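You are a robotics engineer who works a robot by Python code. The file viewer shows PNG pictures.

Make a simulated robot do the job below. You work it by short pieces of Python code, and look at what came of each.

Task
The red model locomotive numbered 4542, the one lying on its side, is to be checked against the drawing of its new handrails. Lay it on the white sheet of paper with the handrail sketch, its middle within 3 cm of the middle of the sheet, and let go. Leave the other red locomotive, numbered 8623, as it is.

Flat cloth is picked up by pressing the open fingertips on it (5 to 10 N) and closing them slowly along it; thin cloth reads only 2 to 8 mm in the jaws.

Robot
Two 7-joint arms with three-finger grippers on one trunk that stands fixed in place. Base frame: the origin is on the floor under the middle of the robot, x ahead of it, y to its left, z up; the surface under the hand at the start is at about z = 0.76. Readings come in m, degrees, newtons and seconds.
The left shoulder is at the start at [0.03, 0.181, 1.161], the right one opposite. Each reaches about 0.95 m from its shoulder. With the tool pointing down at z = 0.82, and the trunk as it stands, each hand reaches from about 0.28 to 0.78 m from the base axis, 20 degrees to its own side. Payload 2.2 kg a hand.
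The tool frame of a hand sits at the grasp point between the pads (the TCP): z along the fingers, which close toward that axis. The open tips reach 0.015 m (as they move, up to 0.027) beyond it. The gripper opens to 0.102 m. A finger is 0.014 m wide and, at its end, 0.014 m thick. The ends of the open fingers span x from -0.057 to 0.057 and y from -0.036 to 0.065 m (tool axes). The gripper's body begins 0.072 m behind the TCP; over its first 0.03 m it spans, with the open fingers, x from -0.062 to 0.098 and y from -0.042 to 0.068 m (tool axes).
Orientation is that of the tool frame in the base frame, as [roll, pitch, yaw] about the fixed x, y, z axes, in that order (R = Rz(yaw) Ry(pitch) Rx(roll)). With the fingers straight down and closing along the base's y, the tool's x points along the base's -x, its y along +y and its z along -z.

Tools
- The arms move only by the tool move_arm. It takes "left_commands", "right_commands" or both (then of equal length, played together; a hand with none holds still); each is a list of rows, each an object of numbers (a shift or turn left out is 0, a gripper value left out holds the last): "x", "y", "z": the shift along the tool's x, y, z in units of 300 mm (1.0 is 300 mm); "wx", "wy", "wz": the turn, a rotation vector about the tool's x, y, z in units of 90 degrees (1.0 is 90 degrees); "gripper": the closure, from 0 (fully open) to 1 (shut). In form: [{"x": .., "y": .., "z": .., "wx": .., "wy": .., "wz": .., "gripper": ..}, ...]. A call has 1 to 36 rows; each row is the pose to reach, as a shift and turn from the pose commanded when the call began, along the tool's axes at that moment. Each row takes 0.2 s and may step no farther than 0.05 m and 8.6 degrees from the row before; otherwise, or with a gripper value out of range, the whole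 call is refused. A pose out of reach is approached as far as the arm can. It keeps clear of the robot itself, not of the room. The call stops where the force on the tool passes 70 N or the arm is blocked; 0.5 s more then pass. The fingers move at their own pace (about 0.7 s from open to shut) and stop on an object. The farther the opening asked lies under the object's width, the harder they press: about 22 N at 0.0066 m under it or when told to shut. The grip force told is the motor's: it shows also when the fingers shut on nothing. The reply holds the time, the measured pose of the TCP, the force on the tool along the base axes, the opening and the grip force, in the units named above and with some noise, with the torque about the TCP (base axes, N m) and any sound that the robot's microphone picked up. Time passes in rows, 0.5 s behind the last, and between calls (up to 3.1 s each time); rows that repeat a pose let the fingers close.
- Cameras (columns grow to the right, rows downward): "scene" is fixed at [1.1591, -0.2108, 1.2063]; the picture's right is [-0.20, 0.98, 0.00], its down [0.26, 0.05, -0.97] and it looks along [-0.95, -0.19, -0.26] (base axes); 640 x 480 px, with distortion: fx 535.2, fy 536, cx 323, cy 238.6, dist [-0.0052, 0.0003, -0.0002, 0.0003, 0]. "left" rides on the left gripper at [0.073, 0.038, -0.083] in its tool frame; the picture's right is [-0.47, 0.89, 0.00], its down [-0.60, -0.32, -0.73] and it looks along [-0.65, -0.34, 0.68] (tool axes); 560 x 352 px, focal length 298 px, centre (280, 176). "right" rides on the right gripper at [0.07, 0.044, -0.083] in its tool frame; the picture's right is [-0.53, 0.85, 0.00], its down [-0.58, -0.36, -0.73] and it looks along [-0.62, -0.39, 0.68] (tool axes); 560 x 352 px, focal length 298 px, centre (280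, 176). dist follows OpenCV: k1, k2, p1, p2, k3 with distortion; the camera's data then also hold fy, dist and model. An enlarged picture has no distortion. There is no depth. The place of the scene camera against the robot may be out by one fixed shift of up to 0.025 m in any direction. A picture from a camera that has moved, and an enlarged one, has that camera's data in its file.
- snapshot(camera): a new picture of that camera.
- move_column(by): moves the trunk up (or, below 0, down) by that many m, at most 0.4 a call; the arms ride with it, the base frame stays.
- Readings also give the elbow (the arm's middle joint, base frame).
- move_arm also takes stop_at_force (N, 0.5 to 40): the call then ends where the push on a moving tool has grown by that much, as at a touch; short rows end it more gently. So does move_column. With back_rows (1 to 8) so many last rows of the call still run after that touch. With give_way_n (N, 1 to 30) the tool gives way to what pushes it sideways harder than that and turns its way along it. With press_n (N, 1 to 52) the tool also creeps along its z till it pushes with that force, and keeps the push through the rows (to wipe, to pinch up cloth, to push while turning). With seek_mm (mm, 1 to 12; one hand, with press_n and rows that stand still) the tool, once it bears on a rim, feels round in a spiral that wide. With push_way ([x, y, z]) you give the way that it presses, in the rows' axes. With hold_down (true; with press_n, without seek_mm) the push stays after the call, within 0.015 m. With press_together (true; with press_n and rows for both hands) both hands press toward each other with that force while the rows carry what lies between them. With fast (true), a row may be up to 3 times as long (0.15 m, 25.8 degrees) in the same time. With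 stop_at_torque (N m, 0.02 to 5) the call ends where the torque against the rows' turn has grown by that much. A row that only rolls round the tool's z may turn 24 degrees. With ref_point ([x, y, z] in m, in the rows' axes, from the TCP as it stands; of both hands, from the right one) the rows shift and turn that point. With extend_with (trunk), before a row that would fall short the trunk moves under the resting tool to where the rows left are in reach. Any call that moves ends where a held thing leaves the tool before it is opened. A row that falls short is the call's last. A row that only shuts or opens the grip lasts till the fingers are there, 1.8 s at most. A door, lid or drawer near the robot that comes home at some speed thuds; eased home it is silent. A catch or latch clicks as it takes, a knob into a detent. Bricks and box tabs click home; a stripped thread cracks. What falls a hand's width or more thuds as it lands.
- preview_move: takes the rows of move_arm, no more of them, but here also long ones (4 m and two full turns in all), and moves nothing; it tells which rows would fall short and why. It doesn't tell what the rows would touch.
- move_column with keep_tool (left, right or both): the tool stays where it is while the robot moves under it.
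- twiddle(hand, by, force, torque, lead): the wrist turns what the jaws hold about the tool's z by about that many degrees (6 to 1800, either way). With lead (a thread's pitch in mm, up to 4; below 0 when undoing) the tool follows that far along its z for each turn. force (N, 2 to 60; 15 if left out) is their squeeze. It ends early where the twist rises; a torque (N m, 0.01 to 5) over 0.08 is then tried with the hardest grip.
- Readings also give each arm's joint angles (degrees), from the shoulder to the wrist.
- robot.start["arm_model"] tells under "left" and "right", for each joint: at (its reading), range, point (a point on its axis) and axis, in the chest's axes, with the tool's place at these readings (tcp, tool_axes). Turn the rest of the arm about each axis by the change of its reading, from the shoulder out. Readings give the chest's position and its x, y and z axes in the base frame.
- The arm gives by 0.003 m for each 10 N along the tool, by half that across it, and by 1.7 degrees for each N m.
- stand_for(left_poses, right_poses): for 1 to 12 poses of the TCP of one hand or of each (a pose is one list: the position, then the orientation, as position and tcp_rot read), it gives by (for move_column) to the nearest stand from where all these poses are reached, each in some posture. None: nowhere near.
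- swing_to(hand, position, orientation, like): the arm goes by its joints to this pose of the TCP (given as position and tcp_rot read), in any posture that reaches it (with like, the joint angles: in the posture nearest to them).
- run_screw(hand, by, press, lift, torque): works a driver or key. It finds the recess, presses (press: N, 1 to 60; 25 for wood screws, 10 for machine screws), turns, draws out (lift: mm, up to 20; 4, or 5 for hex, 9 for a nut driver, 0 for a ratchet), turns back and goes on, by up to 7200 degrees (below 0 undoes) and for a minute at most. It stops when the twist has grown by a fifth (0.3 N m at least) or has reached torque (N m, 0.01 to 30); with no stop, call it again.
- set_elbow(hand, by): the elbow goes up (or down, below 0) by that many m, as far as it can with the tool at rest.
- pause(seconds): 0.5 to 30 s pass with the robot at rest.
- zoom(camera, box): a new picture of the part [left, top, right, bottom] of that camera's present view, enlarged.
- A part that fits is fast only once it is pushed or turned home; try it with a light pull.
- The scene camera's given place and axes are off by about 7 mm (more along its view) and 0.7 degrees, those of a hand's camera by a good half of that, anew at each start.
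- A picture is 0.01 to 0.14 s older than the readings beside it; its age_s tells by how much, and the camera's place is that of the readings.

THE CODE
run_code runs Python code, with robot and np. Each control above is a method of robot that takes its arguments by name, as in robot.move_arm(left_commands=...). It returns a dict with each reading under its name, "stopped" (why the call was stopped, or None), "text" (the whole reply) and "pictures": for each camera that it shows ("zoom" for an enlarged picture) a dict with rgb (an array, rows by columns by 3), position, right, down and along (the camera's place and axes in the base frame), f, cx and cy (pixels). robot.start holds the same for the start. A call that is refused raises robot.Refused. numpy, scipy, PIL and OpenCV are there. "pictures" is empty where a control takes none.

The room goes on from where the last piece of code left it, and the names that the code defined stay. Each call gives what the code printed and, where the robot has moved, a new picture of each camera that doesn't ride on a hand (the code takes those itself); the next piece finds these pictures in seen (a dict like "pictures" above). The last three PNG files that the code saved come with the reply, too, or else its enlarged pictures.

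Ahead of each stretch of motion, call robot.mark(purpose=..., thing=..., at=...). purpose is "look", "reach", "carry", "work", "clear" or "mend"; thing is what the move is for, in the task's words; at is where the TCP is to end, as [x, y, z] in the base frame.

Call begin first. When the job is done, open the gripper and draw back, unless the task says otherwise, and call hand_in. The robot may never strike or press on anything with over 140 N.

Request:
begin()

```text
The code runs in /workdir/runs/start0.
time: 0.0
left_position: [0.5341, -0.0301, 0.9935]
left_tcp_rot: [179.9, -0.2, -180.0]
left_wrist_force: [0.8, -0.6, 1.0]
left_ft_torque: [-0.01, 0.06, -0.01]
left_finger_gap: 0.0999
left_grip_force: 0.0
left_joint angles: [-23.5, 38.6, 16.2, 84.3, -23.7, 51.6, 40.0]
left_elbow: [0.2991, 0.1485, 1.4113]
right_position: [0.1653, -0.5879, 0.9977]
right_tcp_rot: [179.9, 0.0, -180.0]
right_wrist_force: [0.6, 0.5, -0.3]
right_ft_torque: [-0.01, -0.03, 0.0]
right_finger_gap: 0.0995
right_grip_force: 0.1
right_joint angles: [69.5, -4.7, 19.8, 107.7, -11.0, 38.7, -62.1]
right_elbow: [0.0548, -0.3657, 1.4773]
trunk travel left (down, up): [-0.245, 0.295]
chest position: [0.0028, -0.0024, 1.1605]
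chest axes: [[1.0, -0.0004, -0.0023], [0.0004, 1.0, 0.0018], [0.0023, -0.0018, 1.0]]
at 0 s; pictures: scene
```

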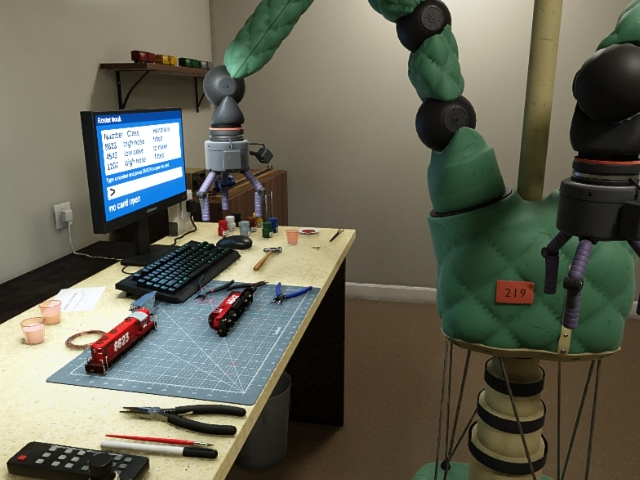

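```python
from PIL import Image
import json
print(robot.start.keys())
print(robot.start["arm_model"])
def save(p,name,scale=1):
    im=Image.fromarray(p['rgb'])
    if scale!=1: im=im.resize((int(im.width*scale),int(im.height*scale)),Image.LANCZOS)
    im.save(name)
def info(p): return {k:v for k,v in p.items() if k!='rgb'}
sc=robot.snapshot(camera='scene')['pictures']['scene']
print(info(sc))
z1=robot.zoom(camera='scene',box=[0,220,340,475])['pictures']['zoom']; print(info(z1), z1['rgb'].shape)
save(z1,'z1.png')
L0=robot.snapshot(camera='left')['pictures']['left'];save(L0,'l.png',2);print(info(L0))
R0=robot.snapshot(camera='right')['pictures']['right'];save(R0,'r.png',2);print(info(R0))
```

```text
dict_keys(['stopped', 'text', 'time', 'left_position', 'left_tcp_rot', 'left_wrist_force', 'left_ft_torque', 'left_finger_gap', 'left_grip_force', 'left_joint angles', 'left_elbow', 'right_position', 'right_tcp_rot', 'right_wrist_force', 'right_ft_torque', 'right_finger_gap', 'right_grip_force', 'right_joint angles', 'right_elbow', 'trunk travel left (down, up)', 'chest position', 'chest axes', 'pictures', 'arm_model'])
{'left': {'at': [-23.47, 38.6, 16.2, 84.3, -23.65, 51.56, 40.0], 'range': [[-129.0, 129.0], [-84.0, 118.0], [-26.0, 95.0], [2.0, 147.0], [-164.0, 164.0], [-115.0, 115.0], [-172.0, 172.0]], 'point': [[0.0277, 0.1256, -0.1562], [0.0274, 0.1834, 0.0011], [0.1341, 0.1901, 0.1547], [0.2943, 0.1512, 0.2512], [0.3872, 0.0932, 0.2102], [0.5287, -0.0256, 0.0649], [0.5289, -0.0258, -0.0051]], 'axis': [[-0.0021, 0.3446, 0.9388], [0.3991, 0.8611, -0.3152], [0.3991, 0.8611, -0.3152], [0.3991, 0.8611, -0.3152], [-0.602, 0.5053, 0.6183], [0.643, 0.7658, 0.0002], [-0.0035, 0.0027, 1.0]], 'slides': [False, False, False, False, False, False, False], 'tcp': [0.5295, -0.0262, -0.1636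], 'tool_axes': [[-1.0, 0.0004, -0.0035], [0.0004, 1.0, -0.0027], [0.0035, -0.0027, -1.0]]}, 'right': {'at': [69.53, -4.69, 19.85, 107.72, -10.98, 38.7, -62.08], 'range': [[-129.0, 129.0], [-84.0, 118.0], [-26.0, 95.0], [2.0, 147.0], [-164.0, 164.0], [-115.0, 115.0], [-172.0, 172.0]], 'point': [[0.0277, -0.122, -0.1557], [0.0274, -0.1791, 0.0017], [0.0216, -0.2293, 0.182], [0.0512, -0.363, 0.3152], [0.0911, -0.4534, 0.2526], [0.1605, -0.5837, 0.0698], [0.1608, -0.5838, -0.0002]], 'axis': [[0.0021, 0.3412, -0.94], [0.9366, 0.3288, 0.1215], [0.9366, 0.3288, 0.1215], [0.9366, 0.3288, 0.1215], [0.2955, -0.5544, -0.778], [0.8835, 0.4684, 0.0018], [0.0034, -0.0027, -1.0]], 'slides': [False, False, False, False, False, False, False], 'tcp': [0.1613, -0.5843, -0.1587], 'tool_axes': [[-1.0, -0.0001, -0.0034], [-0.0001, 1.0, -0.0027], [0.0034, -0.0027, -1.0]]}}
{'position': array([ 1.1591, -0.2108,  1.2063]), 'right': array([-0.1954,  0.9807,  0.    ]), 'down': array([ 0.2562,  0.051 , -0.9653]), 'along': array([-0.9467, -0.1886, -0.2612]), 'f': 535.2, 'cx': 323.0, 'cy': 238.6, 'fy': 536.0, 'dist': array([-0.0052,  0.0003, -0.0002,  0.0003,  0.    ]), 'model': 'radial', 'age_s': 0.095}
{'position': array([ 1.1591, -0.2108,  1.2063]), 'right': array([-0.1954,  0.9807,  0.    ]), 'down': array([ 0.2562,  0.051 , -0.9653]), 'along': array([-0.9467, -0.1886, -0.2612]), 'f': 1004.0, 'cx': 608.0, 'cy': 35.1, 'age_s': 0.095} (480, 640, 3)
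{'position': array([0.4612, 0.0078, 1.0745]), 'right': array([0.4659, 0.8848, 0.0014]), 'down': array([ 0.6039, -0.3193,  0.7303]), 'along': array([ 0.6467, -0.3394, -0.6831]), 'f': 298.5, 'cx': 280.0, 'cy': 176.0, 'age_s': 0.086}
{'position': array([ 0.0959, -0.5444,  1.079 ]), 'right': array([0.5337, 0.8457, 0.0012]), 'down': array([ 0.5772, -0.3654,  0.7304]), 'along': array([ 0.6181, -0.3891, -0.6831]), 'f': 298.5, 'cx': 280.0, 'cy': 176.0, 'age_s': 0.097}
at 0 s; pictures: z1.png, l.png, r.png
```

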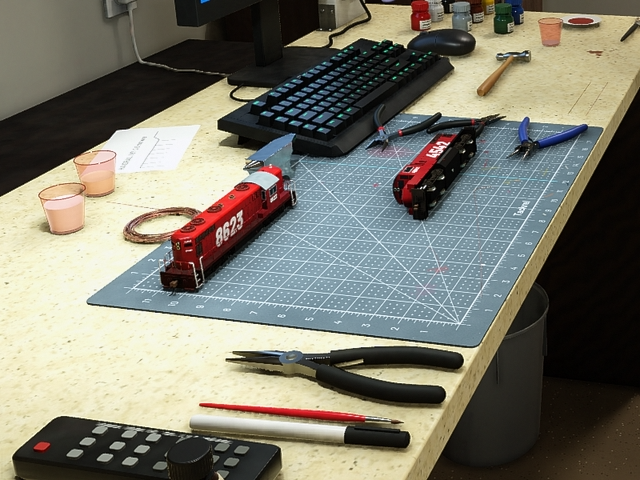

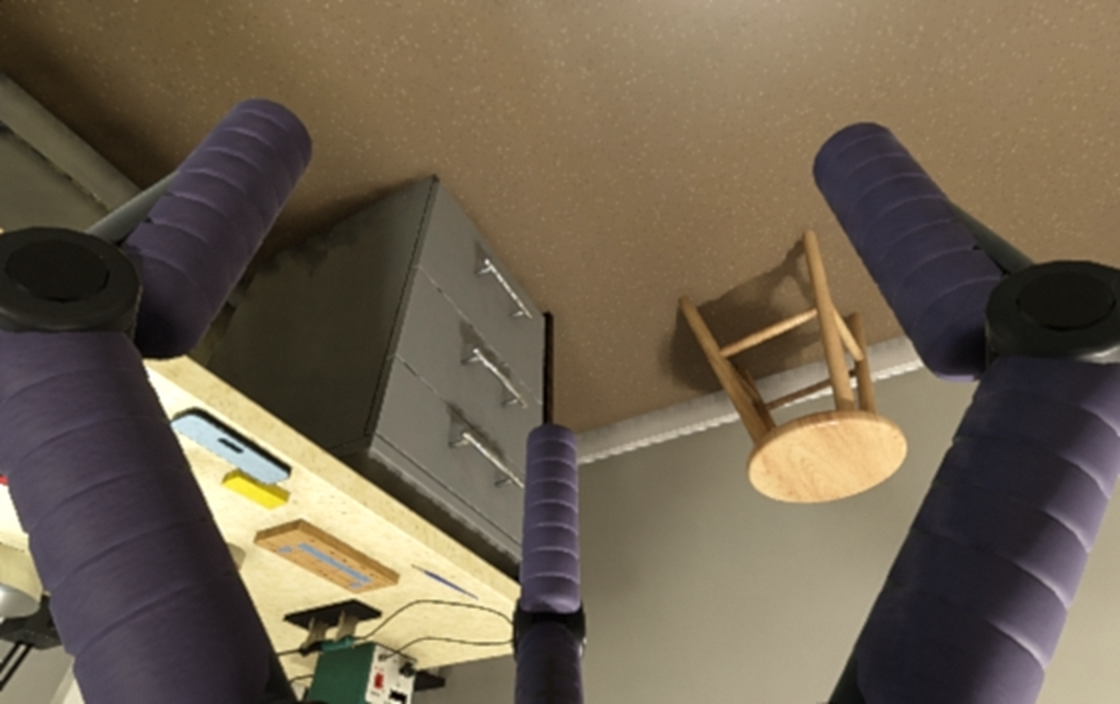

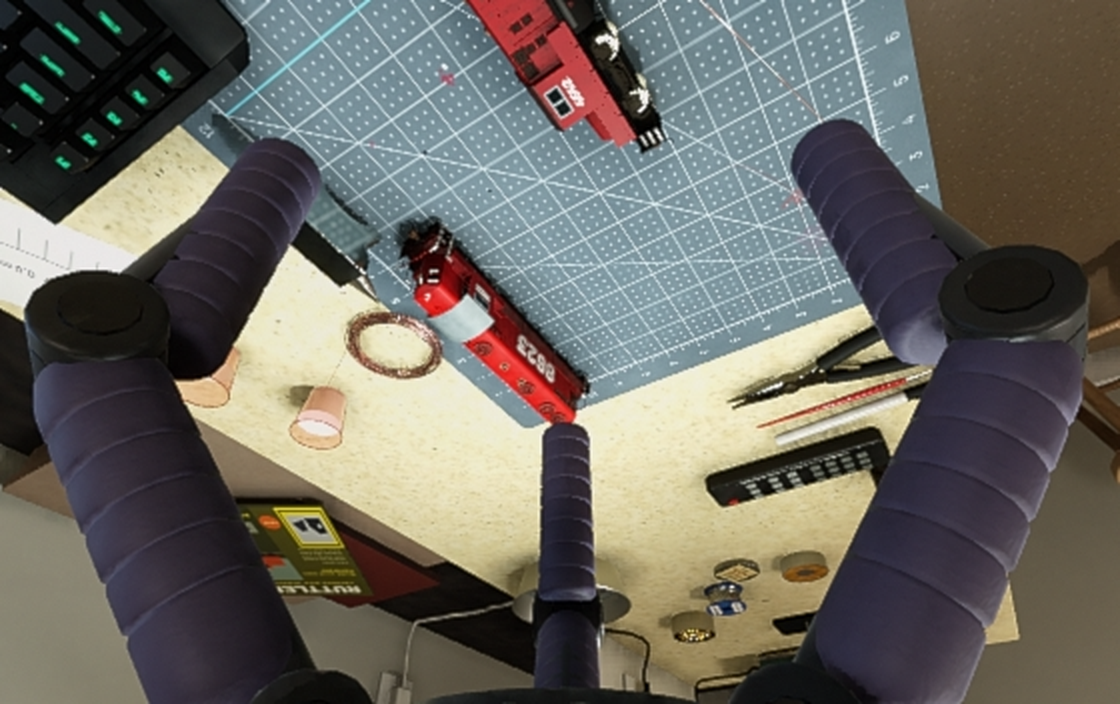

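```python
z2=robot.zoom(camera='scene',box=[180,270,290,352])['pictures']['zoom'];save(z2,'z2.png',2)
z3=robot.zoom(camera='scene',box=[10,265,130,355])['pictures']['zoom'];save(z3,'z3.png',2)
z4=robot.zoom(camera='right',box=[200,0,360,100])['pictures']['zoom'];save(z4,'z4.png',2)
for z in (z2,z3,z4): print(info(z),z['rgb'].shape)
```

```text
{'position': array([ 1.1591, -0.2108,  1.2063]), 'right': array([-0.1954,  0.9807,  0.    ]), 'down': array([ 0.2562,  0.051 , -0.9653]), 'along': array([-0.9467, -0.1886, -0.2612]), 'f': 3111.0, 'cx': 831.8, 'cy': -180.8, 'age_s': 0.095} (480, 640, 3)
{'position': array([ 1.1591, -0.2108,  1.2063]), 'right': array([-0.1954,  0.9807,  0.    ]), 'down': array([ 0.2562,  0.051 , -0.9653]), 'along': array([-0.9467, -0.1886, -0.2612]), 'f': 2839.2, 'cx': 1664.9, 'cy': -139.3, 'age_s': 0.095} (480, 640, 3)
{'position': array([ 0.0959, -0.5444,  1.079 ]), 'right': array([0.5337, 0.8457, 0.0012]), 'down': array([ 0.5772, -0.3654,  0.7304]), 'along': array([ 0.6181, -0.3891, -0.6831]), 'f': 1044.6, 'cx': 280.0, 'cy': 616.0, 'age_s': 0.097} (352, 560, 3)
at 0 s; pictures: z2.png, z3.png, z4.png
```

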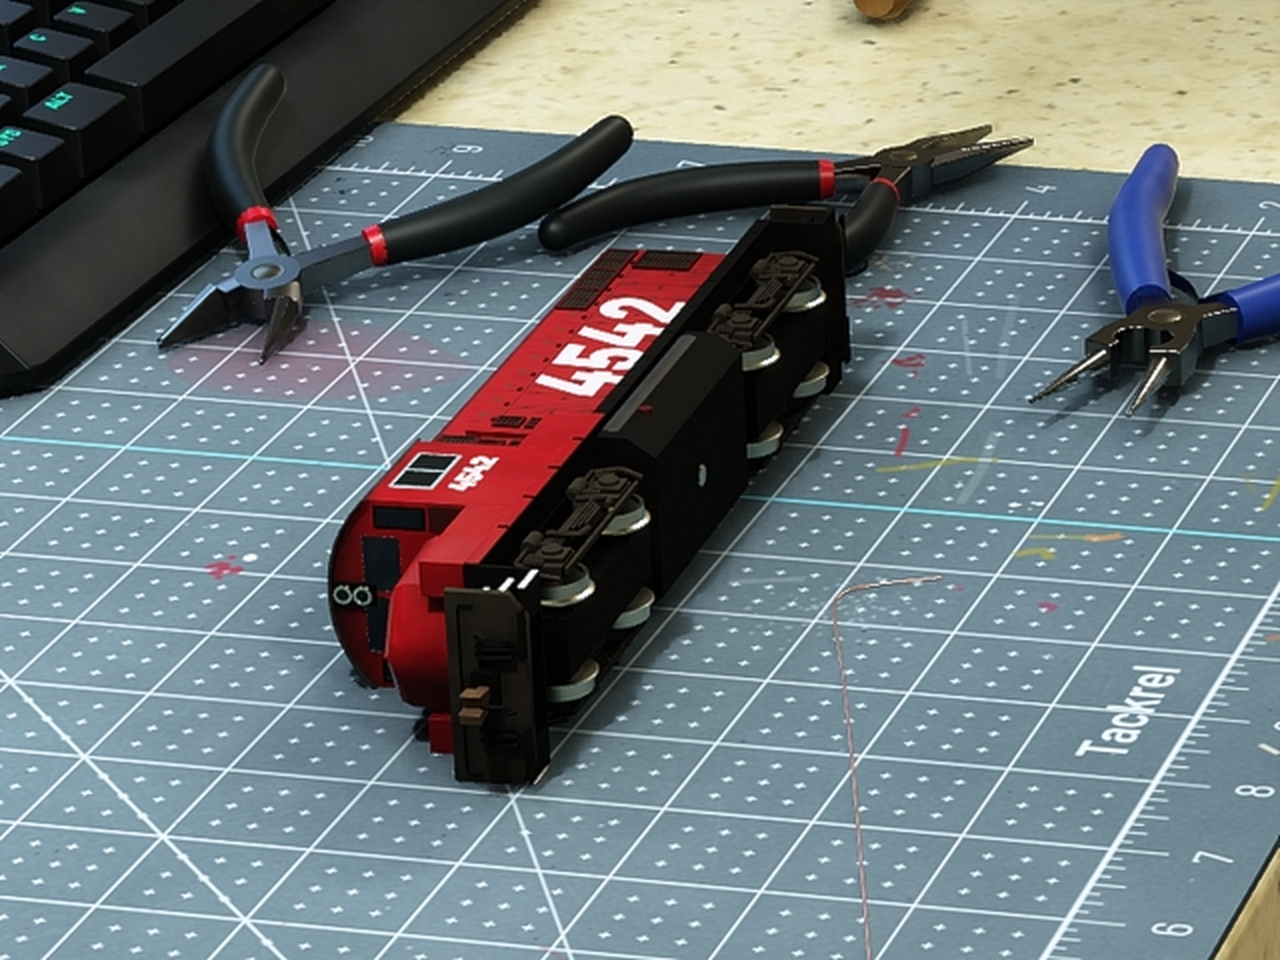

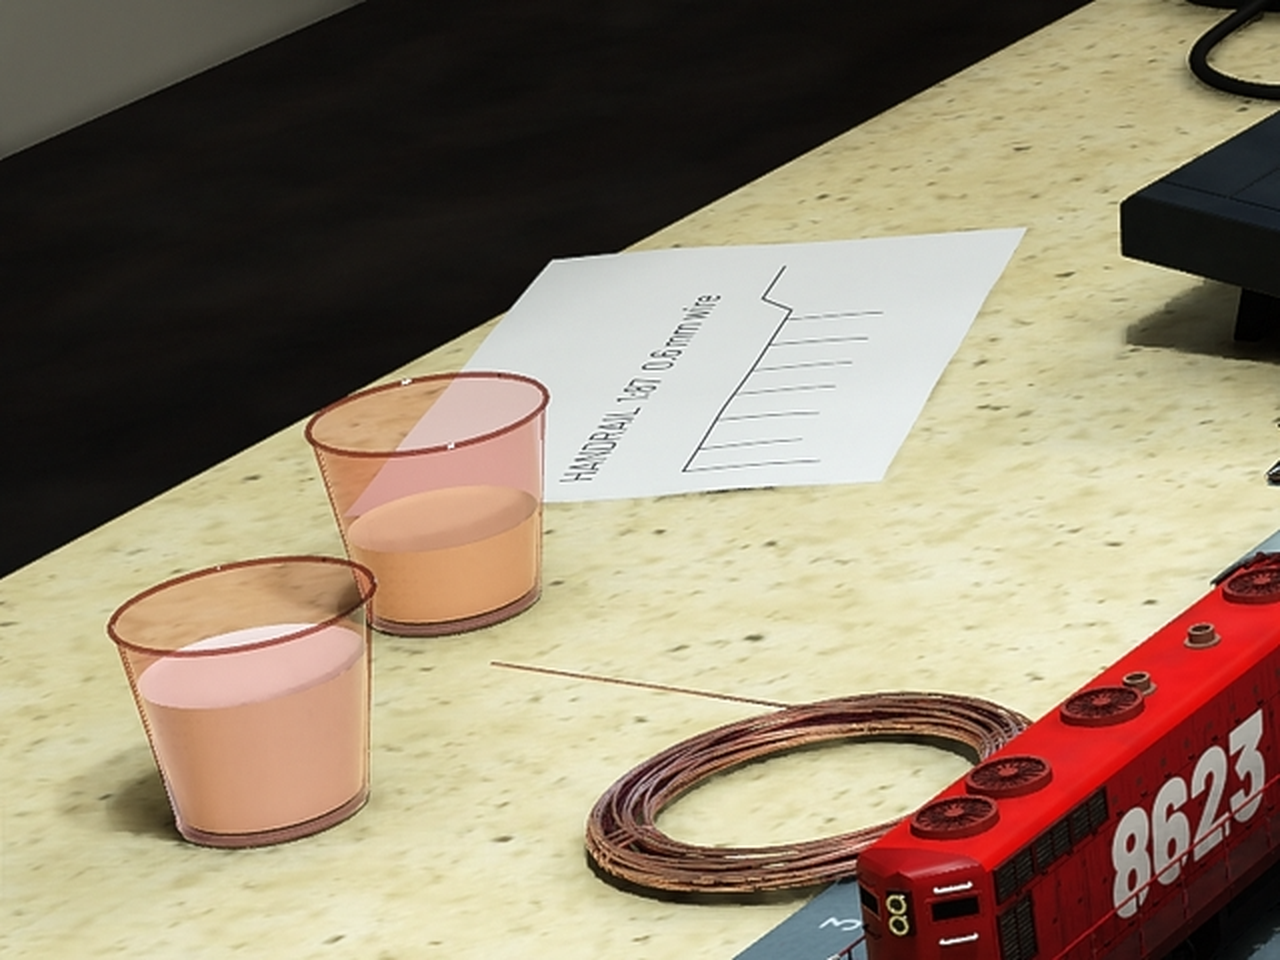

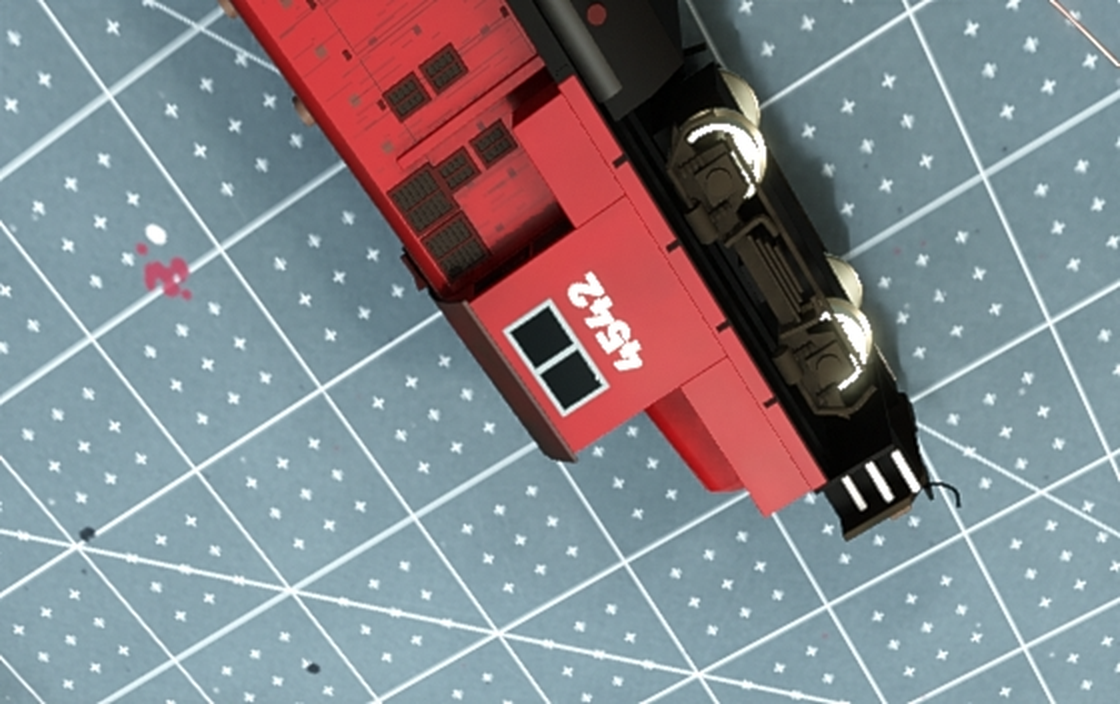

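```python
import cv2
from scipy.spatial.transform import Rotation as Rot
np.set_printoptions(precision=4,suppress=True)
def ray(p,u,v,s=1):
    u=(u+0.5)/s-0.5; v=(v+0.5)/s-0.5
    d=p['along']+p['right']*(u-p['cx'])/p['f']+p['down']*(v-p['cy'])/p.get('fy',p['f'])
    return np.array(p['position']),d/np.linalg.norm(d)
def onz(p,u,v,z,s=1):
    o,d=ray(p,u,v,s); return o+d*(z-o[2])/d[2]
def tri(*rs):
    A=np.zeros((3,3));b=np.zeros(3)
    for o,d in rs:
        M=np.eye(3)-np.outer(d,d);A+=M;b+=M@o
    x=np.linalg.solve(A,b)
    return x,[float(np.linalg.norm(np.cross(x-o,d))) for o,d in rs]
def proj(p,X):
    d=np.asarray(X)-p['position']
    z=d@p['along']
    return np.stack([p['cx']+p['f']*(d@p['right'])/z,p['cy']+p.get('fy',p['f'])*(d@p['down'])/z],-1)
print('white spot',tri(ray(z2,250,558,2),ray(z4,155,234,2)))
print('pink spot',tri(ray(z2,224,569,2),ray(z4,166,274,2)))
print('diag cross',tri(ray(z2,513,797,2),ray(z4,903,413,2)))
print('window',tri(ray(z2,424,471,2),ray(z4,556,357,2)))
print('red dot',tri(ray(z2,646,409,2),ray(z4,596,14,2)))
print('cup2 rim',tri(ray(z3,242,605,2),ray(R0,316,429,2)))
print('ring',tri(ray(z3,812,795,2),ray(R0,394,345,2)))
for z in (0.76,):
    P=[onz(z3,u,v,z,2) for u,v in [(553,261),(1027,228),(881,480),(347,517)]]
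    print(np.array(P),np.mean(P,0))
    print('cups',onz(z3,450,605,z,2),onz(z3,272,812,z,2))
    print('kb',onz(z3,1240,340,z,2))
    print('loco',onz(z2,455,780,z,2),onz(z2,540,783,z,2),onz(z2,848,362,z,2))
def ortho(p,z,xr,yr,res=0.0005):
    xs=np.arange(xr[0],xr[1],res);ys=np.arange(yr[1],yr[0],-res)
    X,Y=np.meshgrid(xs,ys);W=np.stack([X,Y,np.full_like(X,z)],-1)
    uv=proj(p,W).astype(np.float32)
    im=cv2.remap(p['rgb'],uv[...,0],uv[...,1],cv2.INTER_CUBIC)
    im=np.ascontiguousarray(im)
    for x in np.arange(np.ceil(xr[0]/.05)*.05,xr[1],.05):
        c=int(round((x-xr[0])/res));cv2.line(im,(c,0),(c,im.shape[0]),(0,255,0),1);cv2.putText(im,'%.2f'%x,(c+2,12),0,.45,(255,0,255),1)
    for y in np.arange(np.ceil(yr[0]/.05)*.05,yr[1],.05):
        r=int(round((yr[1]-y)/res));cv2.line(im,(0,r),(im.shape[1],r),(0,255,0),1);cv2.putText(im,'%.2f'%y,(2,r-2),0,.45,(255,0,255),1)
    return im
Image.fromarray(ortho(z1,0.76,(-0.15,0.5),(-0.98,-0.38),0.0006)).save('o1.png')
Image.fromarray(ortho(R0,0.76,(-0.15,0.5),(-0.98,-0.38),0.0006)).save('o2.png')
```

```text
white spot (array([ 0.1737, -0.669 ,  0.7454]), [0.0022238649593937397, 0.0022238649593936807])
pink spot (array([ 0.1794, -0.6716,  0.7454]), [0.002260423156382696, 0.0022604231563826244])
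diag cross (array([ 0.2609, -0.5835,  0.7471]), [0.002506494787758845, 0.0025064947877588657])
window (array([ 0.2096, -0.6183,  0.7815]), [0.002462211893088343, 0.002462211893088269])
red dot (array([ 0.1746, -0.5902,  0.7817]), [0.002584984657264696, 0.002584984657264684])
cup2 rim (array([ 0.3364, -0.9429,  0.7816]), [0.002558795249083745, 0.0025587952490840247])
ring (array([ 0.319 , -0.8449,  0.7461]), [0.0016921114913139527, 0.0016921114913141283])
[[ 0.1133 -1.0499  0.76  ]
 [ 0.0735 -0.9587  0.76  ]
 [ 0.2115 -0.9028  0.76  ]
 [ 0.2491 -0.9953  0.76  ]] [ 0.1619 -0.9767  0.76  ]
cups [ 0.2827 -0.9466  0.76  ] [ 0.3672 -0.9175  0.76  ]
kb [ 0.1272 -0.8737  0.76  ]
loco [ 0.2815 -0.5874  0.76  ] [ 0.2798 -0.5734  0.76  ] [ 0.0937 -0.5829  0.76  ]
at 0 s; pictures: o1.png, o2.png
```

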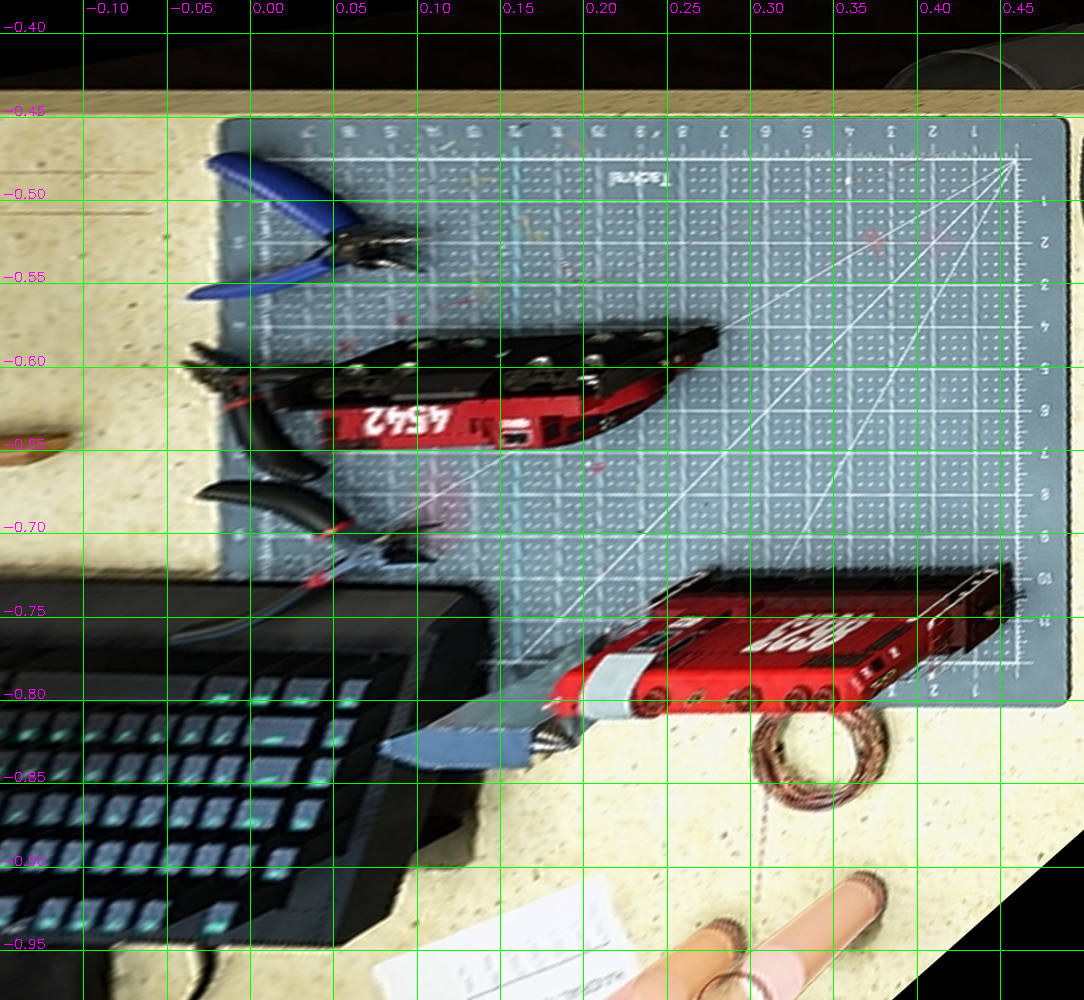

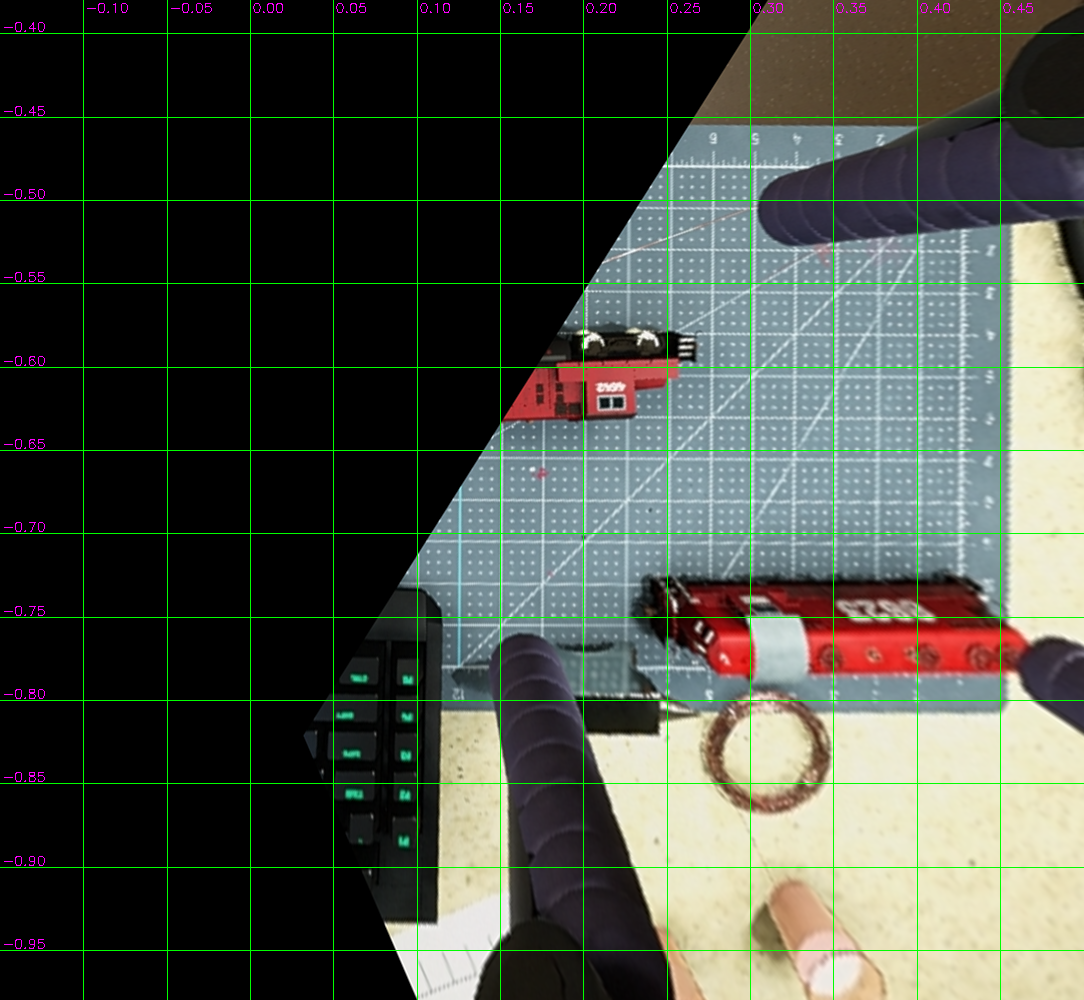

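```python
z5=robot.zoom(camera='scene',box=[30,95,310,305])['pictures']['zoom'];save(z5,'z5.png',2)
z6=robot.zoom(camera='scene',box=[80,245,200,335])['pictures']['zoom'];save(z6,'z6.png',2)
z7=robot.zoom(camera='right',box=[0,60,240,230])['pictures']['zoom'];save(z7,'z7.png',2)
for z in (z5,z6,z7): print(info(z),z['rgb'].shape)
```

```text
{'position': array([ 1.1591, -0.2108,  1.2063]), 'right': array([-0.1954,  0.9807,  0.    ]), 'down': array([ 0.2562,  0.051 , -0.9653]), 'along': array([-0.9467, -0.1886, -0.2612]), 'f': 1220.3, 'cx': 669.5, 'cy': 328.0, 'age_s': 0.095} (480, 640, 3)
{'position': array([ 1.1591, -0.2108,  1.2063]), 'right': array([-0.1954,  0.9807,  0.    ]), 'down': array([ 0.2562,  0.051 , -0.9653]), 'along': array([-0.9467, -0.1886, -0.2612]), 'f': 2846.9, 'cx': 1294.7, 'cy': -33.5, 'age_s': 0.095} (480, 640, 3)
{'position': array([ 0.0959, -0.5444,  1.079 ]), 'right': array([0.5337, 0.8457, 0.0012]), 'down': array([ 0.5772, -0.3654,  0.7304]), 'along': array([ 0.6181, -0.3891, -0.6831]), 'f': 618.0, 'cx': 579.8, 'cy': 240.2, 'age_s': 0.097} (352, 560, 3)
at 0 s; pictures: z5.png, z6.png, z7.png
```

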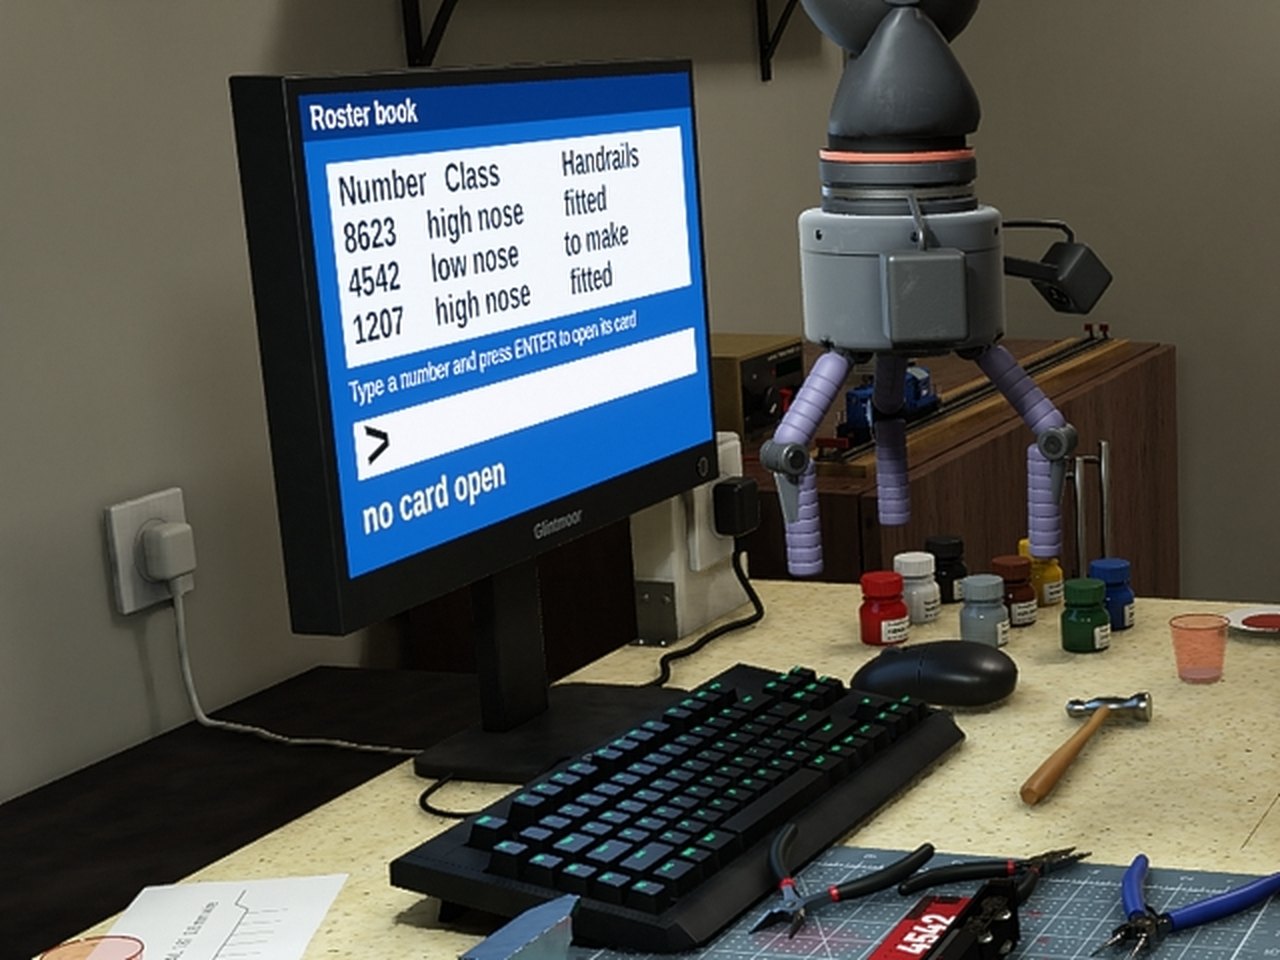

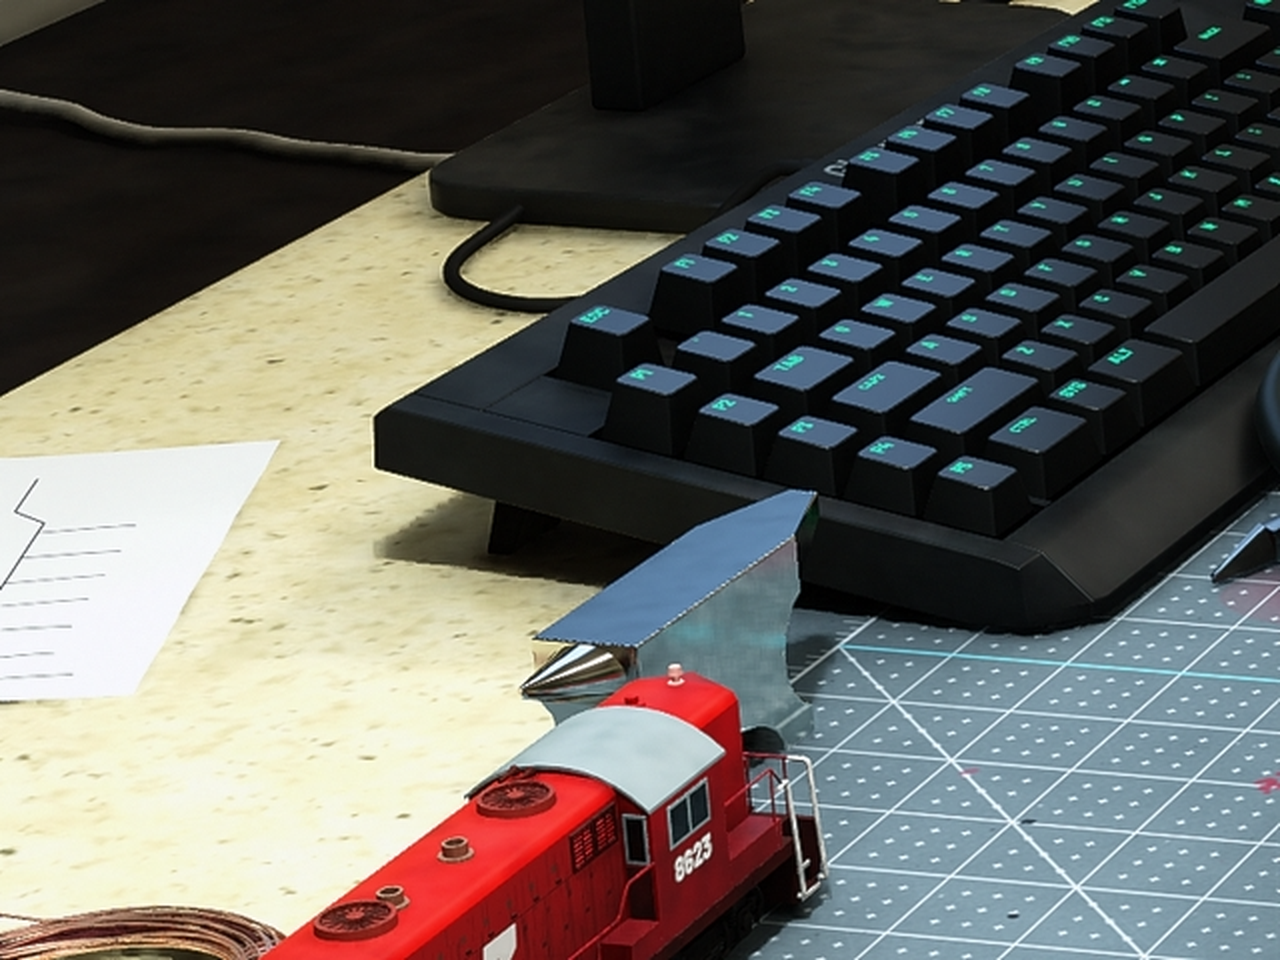

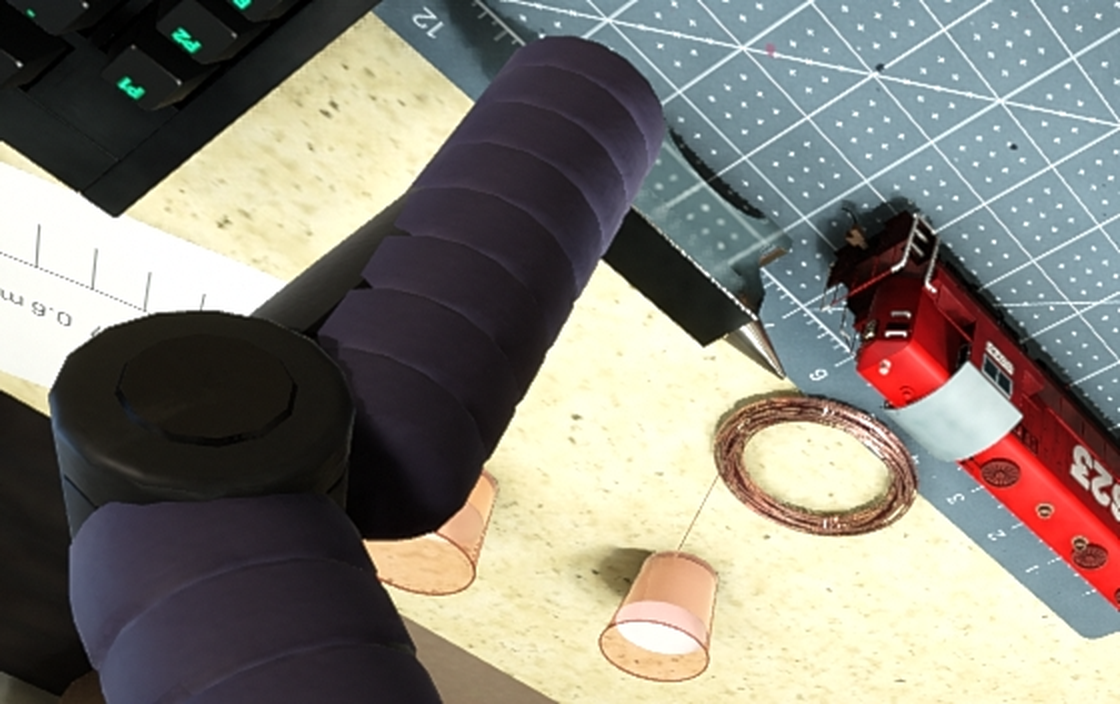

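```python
from scipy.optimize import least_squares
def patch(p,c,z,half=0.010,res=0.0002):
    g=np.arange(-half,half+1e-9,res);X,Y=np.meshgrid(c[0]+g,c[1]+g)
    uv=proj(p,np.stack([X,Y,np.full_like(X,z)],-1)).astype(np.float32)
    h,w=p['rgb'].shape[:2]
    if uv[...,0].min()<0 or uv[...,1].min()<0 or uv[...,0].max()>w-1 or uv[...,1].max()>h-1: return None,g
    return cv2.remap(p['rgb'],uv[...,0],uv[...,1],cv2.INTER_CUBIC).astype(float),g
from scipy.ndimage import gaussian_filter1d as gf
def gridpts(p,z,x0,y0,sx,sy):
    out=[]
    for i in range(1,18):
        for j in range(1,12):
            c=(x0-i*sx,y0-j*sy)
            im,g=patch(p,c,z)
            if im is None: continue
            if np.percentile(im[...,2],1)<95 or np.percentile(im[...,0]-im[...,2],99)>5: continue
            G=im.mean(-1)
            px=gf(np.median(G,0),2);py=gf(np.median(G,1),2)
            m=np.abs(g)<0.004
            a=np.argmax(np.where(m,px,0));b=np.argmax(np.where(m,py,0))
            if px[a]-np.median(px)<12 or py[b]-np.median(py)<12: continue
            out.append((i,j,*proj(p,[c[0]+g[a],c[1]+g[b],z])))
    return np.array(out)
zA=robot.zoom(camera='scene',box=[140,275,320,410])['pictures']['zoom']
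zB=robot.zoom(camera='right',box=[100,0,460,226])['pictures']['zoom']
gA=gridpts(zA,0.76,0.459,-0.4755,0.0249,0.0251)
gB=gridpts(zB,0.76,0.428,-0.480,0.0252,0.0250)
print(len(gA),len(gB))
def adj(p,dp,dr):
    q=dict(p);R=Rot.from_rotvec(dr).as_matrix()
    q['position']=p['position']+dp
    for k in('right','down','along'): q[k]=R@p[k]
    return q
def half(u,v): return np.array([(u+.5)/2-.5,(v+.5)/2-.5])
pairs=[(z2,(424,471),z4,(556,357)),(z2,(646,409),z4,(596,14)),(z3,(242,605),z7,(654,650)),(z6,(375,416),z7,(116,216)),(z6,(521,693),z7,(784,377)),(z6,(535,638),z7,(704,346)),(z6,(642,374),z7,(130,88)),(z3,(1202,630),z7,(1045,511))]
def res(x,full=False):
    dpA,drA,dpB,drB=x[0:3],x[3:6],x[6:9],x[9:12];x0,y0,zm,th,s=x[12:17]
    r=[]
    for g,p,dp,dr,w in((gA,zA,dpA,drA,.5),(gB,zB,dpB,drB,.5)):
        a=-g[:,0]*s;b=-g[:,1]*s
        W=np.stack([x0+a*np.cos(th)-b*np.sin(th),y0+a*np.sin(th)+b*np.cos(th),zm+0*a],-1)
        r.append(((proj(adj(p,dp,dr),W)-g[:,2:])/w).ravel())
    for pa,ua,pb,ub in pairs:
        X,e=tri(ray(adj(pa,dpA,drA),*ua,2),ray(adj(pb,dpB,drB),*ub,2)); r.append([e[0]/0.0004])
        if full: print(X,e[0])
    r+= [dpA/0.012,drA/0.008,dpB/0.003,drB/0.005,[(zm-0.76)/0.006]]
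    return np.concatenate(r)
x0=np.zeros(17);x0[12:]=[0.428,-0.48,0.758,0,0.0252]
sol=least_squares(res,x0,loss='soft_l1',x_scale=0.01);cx=sol.x
print(cx[0:3],np.degrees(cx[3:6]),cx[6:9],np.degrees(cx[9:12]),cx[12:],cx[16]*1000,np.std(res(cx,True)))
S=lambda p:adj(p,cx[0:3],cx[3:6]); H=lambda p:adj(p,cx[6:9],cx[9:12])
zt=cx[14]-0.002
P=np.array([onz(S(z3),u,v,zt,2) for u,v in [(553,261),(1027,228),(881,480),(347,517)]]);print(P,P.mean(0))
print([np.linalg.norm(P[i]-P[(i+1)%4]) for i in range(4)])
print('cups',onz(S(z3),450,605,zt,2),onz(S(z3),272,812,zt,2))
print('sketch',onz(S(z3),883,313,zt,2),onz(S(z3),818,413,zt,2),onz(S(z3),835,386,zt,2),onz(S(z3),851,362,zt,2),onz(S(z3),868,338,zt,2))
print([onz(H(z7),u,v,zt,2) for u,v in[(39,225),(95,249),(150,272),(204,294)]])
# finger tips check
T=np.array(robot.start['right_position']);Rr=Rot.from_euler('xyz',robot.start['right_tcp_rot'],degrees=True).as_matrix()
for f in([0,0.058,0.015],[0.05,-0.029,0.015],[-0.05,-0.029,0.015]): print(proj(S(z5),T+Rr@f)*2,proj(z5,T+Rr@f)*2)
```

```text
94 69
[ 0.2075 -0.6147  0.7889] 9.24101952669117e-05
[ 0.1731 -0.587   0.7889] 0.0001317202015362368
[ 0.3349 -0.9339  0.7918] 6.263555299067213e-05
[ 0.1125 -0.8975  0.7917] 0.0001623883348780224
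[ 0.2535 -0.7808  0.7949] 4.53486194403494e-06
[ 0.2308 -0.791   0.7962] 5.781243785352829e-05
[ 0.0942 -0.8451  0.7988] 0.00028098007092533674
[ 0.3388 -0.7421  0.8049] 9.837181876049903e-05
[-0.0052 -0.0023  0.0008] [-0.0076  0.1812 -0.3329] [0.0003 0.0001 0.0011] [-0.1079 -0.1054  0.1236] [ 0.4371 -0.4787  0.7539 -0.004   0.0257] 25.71336924108962 0.21093390776040782
[[ 0.0725 -1.0694  0.7519]
 [ 0.0319 -0.9755  0.7519]
 [ 0.1751 -0.9182  0.7519]
 [ 0.2134 -1.0132  0.7519]] [ 0.1232 -0.9941  0.7519]
[np.float64(0.10227639580298024), np.float64(0.15421652344072478), np.float64(0.10245250737261061), np.float64(0.15162797094772246)]
cups [ 0.2484 -0.9633  0.7519] [ 0.3358 -0.9334  0.7519]
sketch [ 0.0881 -0.9754  0.7519] [ 0.1444 -0.9535  0.7519] [ 0.1297 -0.9593  0.7519] [ 0.1163 -0.9645  0.7519] [ 0.1026 -0.9695  0.7519]
[array([ 0.1034, -0.9704,  0.7519]), array([ 0.1177, -0.9653,  0.7519]), array([ 0.1321, -0.9598,  0.7519]), array([ 0.1466, -0.954 ,  0.7519])]
[1052.7909  541.337 ] [1065.4776  528.9669]
[903.1383 511.0923] [916.8416 499.0223]
[817.4014 558.1537] [831.6154 545.3686]
at 0 s; pictures: 012_zoom.png, 013_zoom.png
```

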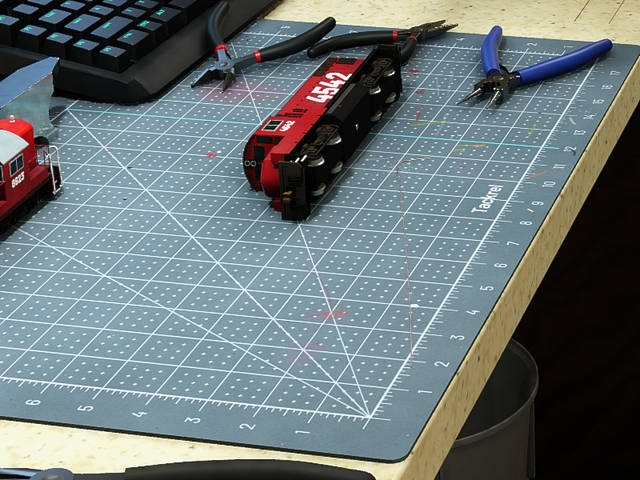

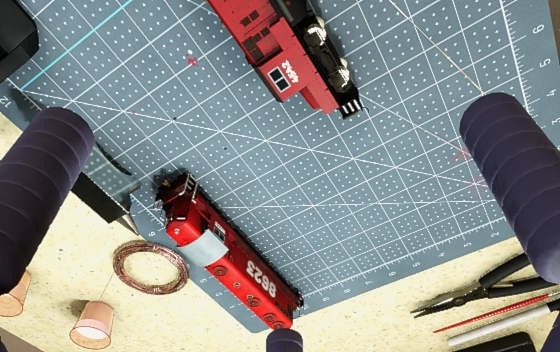

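```python
tips=[([0,0.058,0.015],(1044,553)),([0.05,-0.029,0.015],(893,521)),([-0.05,-0.029,0.015],(805,571))]
def res2(x):
    q=adj(z5,x[0:3],x[3:6])
    return np.concatenate([res(x)]+[(proj(q,T+Rr@f)-half(*uv))/2.0 for f,uv in tips])
sol=least_squares(res2,cx,loss='soft_l1',x_scale=0.01);cx=sol.x
print(cx[0:3],np.degrees(cx[3:6]),cx[6:9],np.degrees(cx[9:12]),cx[12:],cx[16]*1000,np.std(res(cx,True)))
zm=cx[14];zt=zm-0.002
P=np.array([onz(S(z3),u,v,zt,2) for u,v in [(553,261),(1027,228),(881,480),(347,517)]]);print(P,P.mean(0))
print([np.linalg.norm(P[i]-P[(i+1)%4]) for i in range(4)])
print('cups',onz(S(z3),450,605,zt,2),onz(S(z3),272,812,zt,2), 'rim1',onz(S(z3),428,414,zt+.04,2),onz(S(z3),305,432,zt+.04,2),onz(S(z3),551,397,zt+.04,2))
print('sketch tri',[tri(ray(S(z3),*a,2),ray(H(z7),*b,2)) for a,b in [((868,338),(39,225)),((851,362),(95,249)),((835,386),(150,272)),((818,413),(204,294))]])
zl=zm+0.035
print('loco top pts',[onz(S(z2),u,v,zl,2) for u,v in [(446,590),(510,590),(772,206),(830,207)]])
print('tank',[onz(S(z2),u,v,zl,2) for u,v in [(600,432),(622,434),(680,335),(697,335)]])
print('hood',[onz(S(z2),u,v,zl-0.007,2) for u,v in [(604,250),(724,254),(432,440)]])
print('hand',[onz(H(z4),u,v,zl,2) for u,v in [(848,541),(915,497),(575,458),(470,302)]])
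print('monitor base',[onz(S(z5),u,v,zt,2) for u,v in [(414,772),(530,785),(690,698)]], 'neck',[onz(S(z5),u,v,zt+0.012,2) for u,v in [(482,730),(506,732),(550,708)]])
print('table back edge',onz(S(z3),0,578,zt,2),onz(S(z3),1095,0,zt,2))
def ony(p,u,v,y,s=2):
    o,d=ray(p,u,v,s); return o+d*(y-o[1])/d[1]
for y in(-0.97,-0.99,-1.01):
    print(y,[ony(S(z5),u,v,y) for u,v in[(283,76),(342,634),(692,60),(718,476)]])
R0t=Rot.from_euler('xyz',[180,0,180],degrees=True)
for tilt in (0,10,15,20,25,30):
    R=Rot.from_euler('z',10,degrees=True)*Rot.from_euler('x',-tilt,degrees=True)*R0t
    for y in(-0.9,-0.93,-0.95,-0.97,-0.99):
        r=robot.stand_for(right_poses=[[0.11,y,0.785,*R.as_euler('xyz',degrees=True)]])
        print(tilt,y,r['text'][:150].replace('\n',' '))
```

```text
[ 0.2052 -0.6104  0.7947] 8.452044924825261e-05
[ 0.1711 -0.5829  0.7947] 0.00013953361081010915
[ 0.3316 -0.927   0.7976] 8.444787857920605e-05
[ 0.1109 -0.8909  0.7975] 0.00017413217474976866
[ 0.2508 -0.7751  0.8007] 8.409362105088962e-07
[ 0.2283 -0.7853  0.8019] 5.179285271473289e-05
[ 0.0928 -0.8389  0.8045] 0.0002719473454275497
[ 0.3354 -0.7368  0.8106] 0.00010171574236647669
[-0.015  -0.0014  0.0033] [-0.0077  0.181  -0.3453] [-0.0011  0.0039  0.0046] [-0.0974 -0.1055  0.1148] [ 0.433  -0.4755  0.76   -0.0042  0.0255] 25.508021689316628 0.23869732789997405
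[[ 0.0712 -1.0614  0.758 ]
 [ 0.0309 -0.9683  0.758 ]
 [ 0.173  -0.9115  0.758 ]
 [ 0.2109 -1.0058  0.758 ]] [ 0.1215 -0.9868  0.758 ]
[np.float64(0.10146453623948933), np.float64(0.1529906740067939), np.float64(0.10163938057951248), np.float64(0.15042282312842165)]
cups [ 0.2456 -0.9562  0.758 ] [ 0.3324 -0.9266  0.758 ] rim1 [ 0.246  -0.9548  0.798 ] [ 0.2586 -0.9717  0.798 ] [ 0.2336 -0.9373  0.798 ]
sketch tri [(array([ 0.1019, -0.9619,  0.7586]), [0.00029575927510178666, 0.0002957592751018813]), (array([ 0.116 , -0.9566,  0.7588]), [0.0002891418492295584, 0.0002891418492291004]), (array([ 0.1302, -0.9508,  0.7592]), [0.0002360807372684754, 0.00023608073726863376]), (array([ 0.1445, -0.9452,  0.7591]), [0.00024218339165369419, 0.00024218339165401852])]
loco top pts [array([ 0.2528, -0.5876,  0.795 ]), array([ 0.2508, -0.5773,  0.795 ]), array([ 0.0686, -0.5943,  0.795 ]), array([ 0.067 , -0.5832,  0.795 ])]
tank [array([ 0.1833, -0.5867,  0.795 ]), array([ 0.1835, -0.5826,  0.795 ]), array([ 0.1366, -0.5887,  0.795 ]), array([ 0.136 , -0.5857,  0.795 ])]
hood [array([ 0.0799, -0.6245,  0.788 ]), array([ 0.0776, -0.6012,  0.788 ]), array([ 0.1763, -0.6209,  0.788 ])]
hand [array([ 0.2518, -0.5881,  0.795 ]), array([ 0.2508, -0.5767,  0.795 ]), array([ 0.219 , -0.6158,  0.795 ]), array([ 0.1923, -0.6162,  0.795 ])]
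monitor base [array([-0.1402, -1.0333,  0.758 ]), array([-0.1301, -0.9512,  0.758 ]), array([-0.3252, -0.941 ,  0.758 ])] neck [array([-0.1931, -1.0172,  0.77  ]), array([-0.192 , -1.0002,  0.77  ]), array([-0.2469, -1.    ,  0.77  ])]
table back edge [ 0.2509 -1.0518  0.758 ] [-0.1288 -1.0498  0.758 ]
-0.97 [array([ 0.0106, -0.97  ,  1.1746]), array([ 0.0119, -0.97  ,  0.8862]), array([-0.4536, -0.97  ,  1.1727]), array([-0.4512, -0.97  ,  0.8852])]
-0.99 [array([-0.0193, -0.99  ,  1.1737]), array([-0.018 , -0.99  ,  0.8777]), array([-0.4958, -0.99  ,  1.1717]), array([-0.4933, -0.99  ,  0.8767])]
-1.01 [array([-0.0492, -1.01  ,  1.1727]), array([-0.0478, -1.01  ,  0.8692]), array([-0.538 , -1.01  ,  1.1707]), array([-0.5354, -1.01  ,  0.8681])]
0 -0.9 by: None
0 -0.93 by: None
0 -0.95 by: None
0 -0.97 by: None
0 -0.99 by: None
10 -0.9 by: -0.1
10 -0.93 by: None
10 -0.95 by: None
10 -0.97 by: None
10 -0.99 by: None
15 -0.9 by: -0.1
15 -0.93 by: None
15 -0.95 by: None
15 -0.97 by: None
15 -0.99 by: None
20 -0.9 by: -0.1
20 -0.93 by: -0.1
20 -0.95 by: None
20 -0.97 by: None
20 -0.99 by: None
25 -0.9 by: -0.1
25 -0.93 by: -0.1
25 -0.95 by: -0.1
25 -0.97 by: None
25 -0.99 by: None
30 -0.9 by: -0.1
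30 -0.93 by: -0.1
30 -0.95 by: -0.1
30 -0.97 by: -0.1
30 -0.99 by: None
at 0 s; pictures: scene
```

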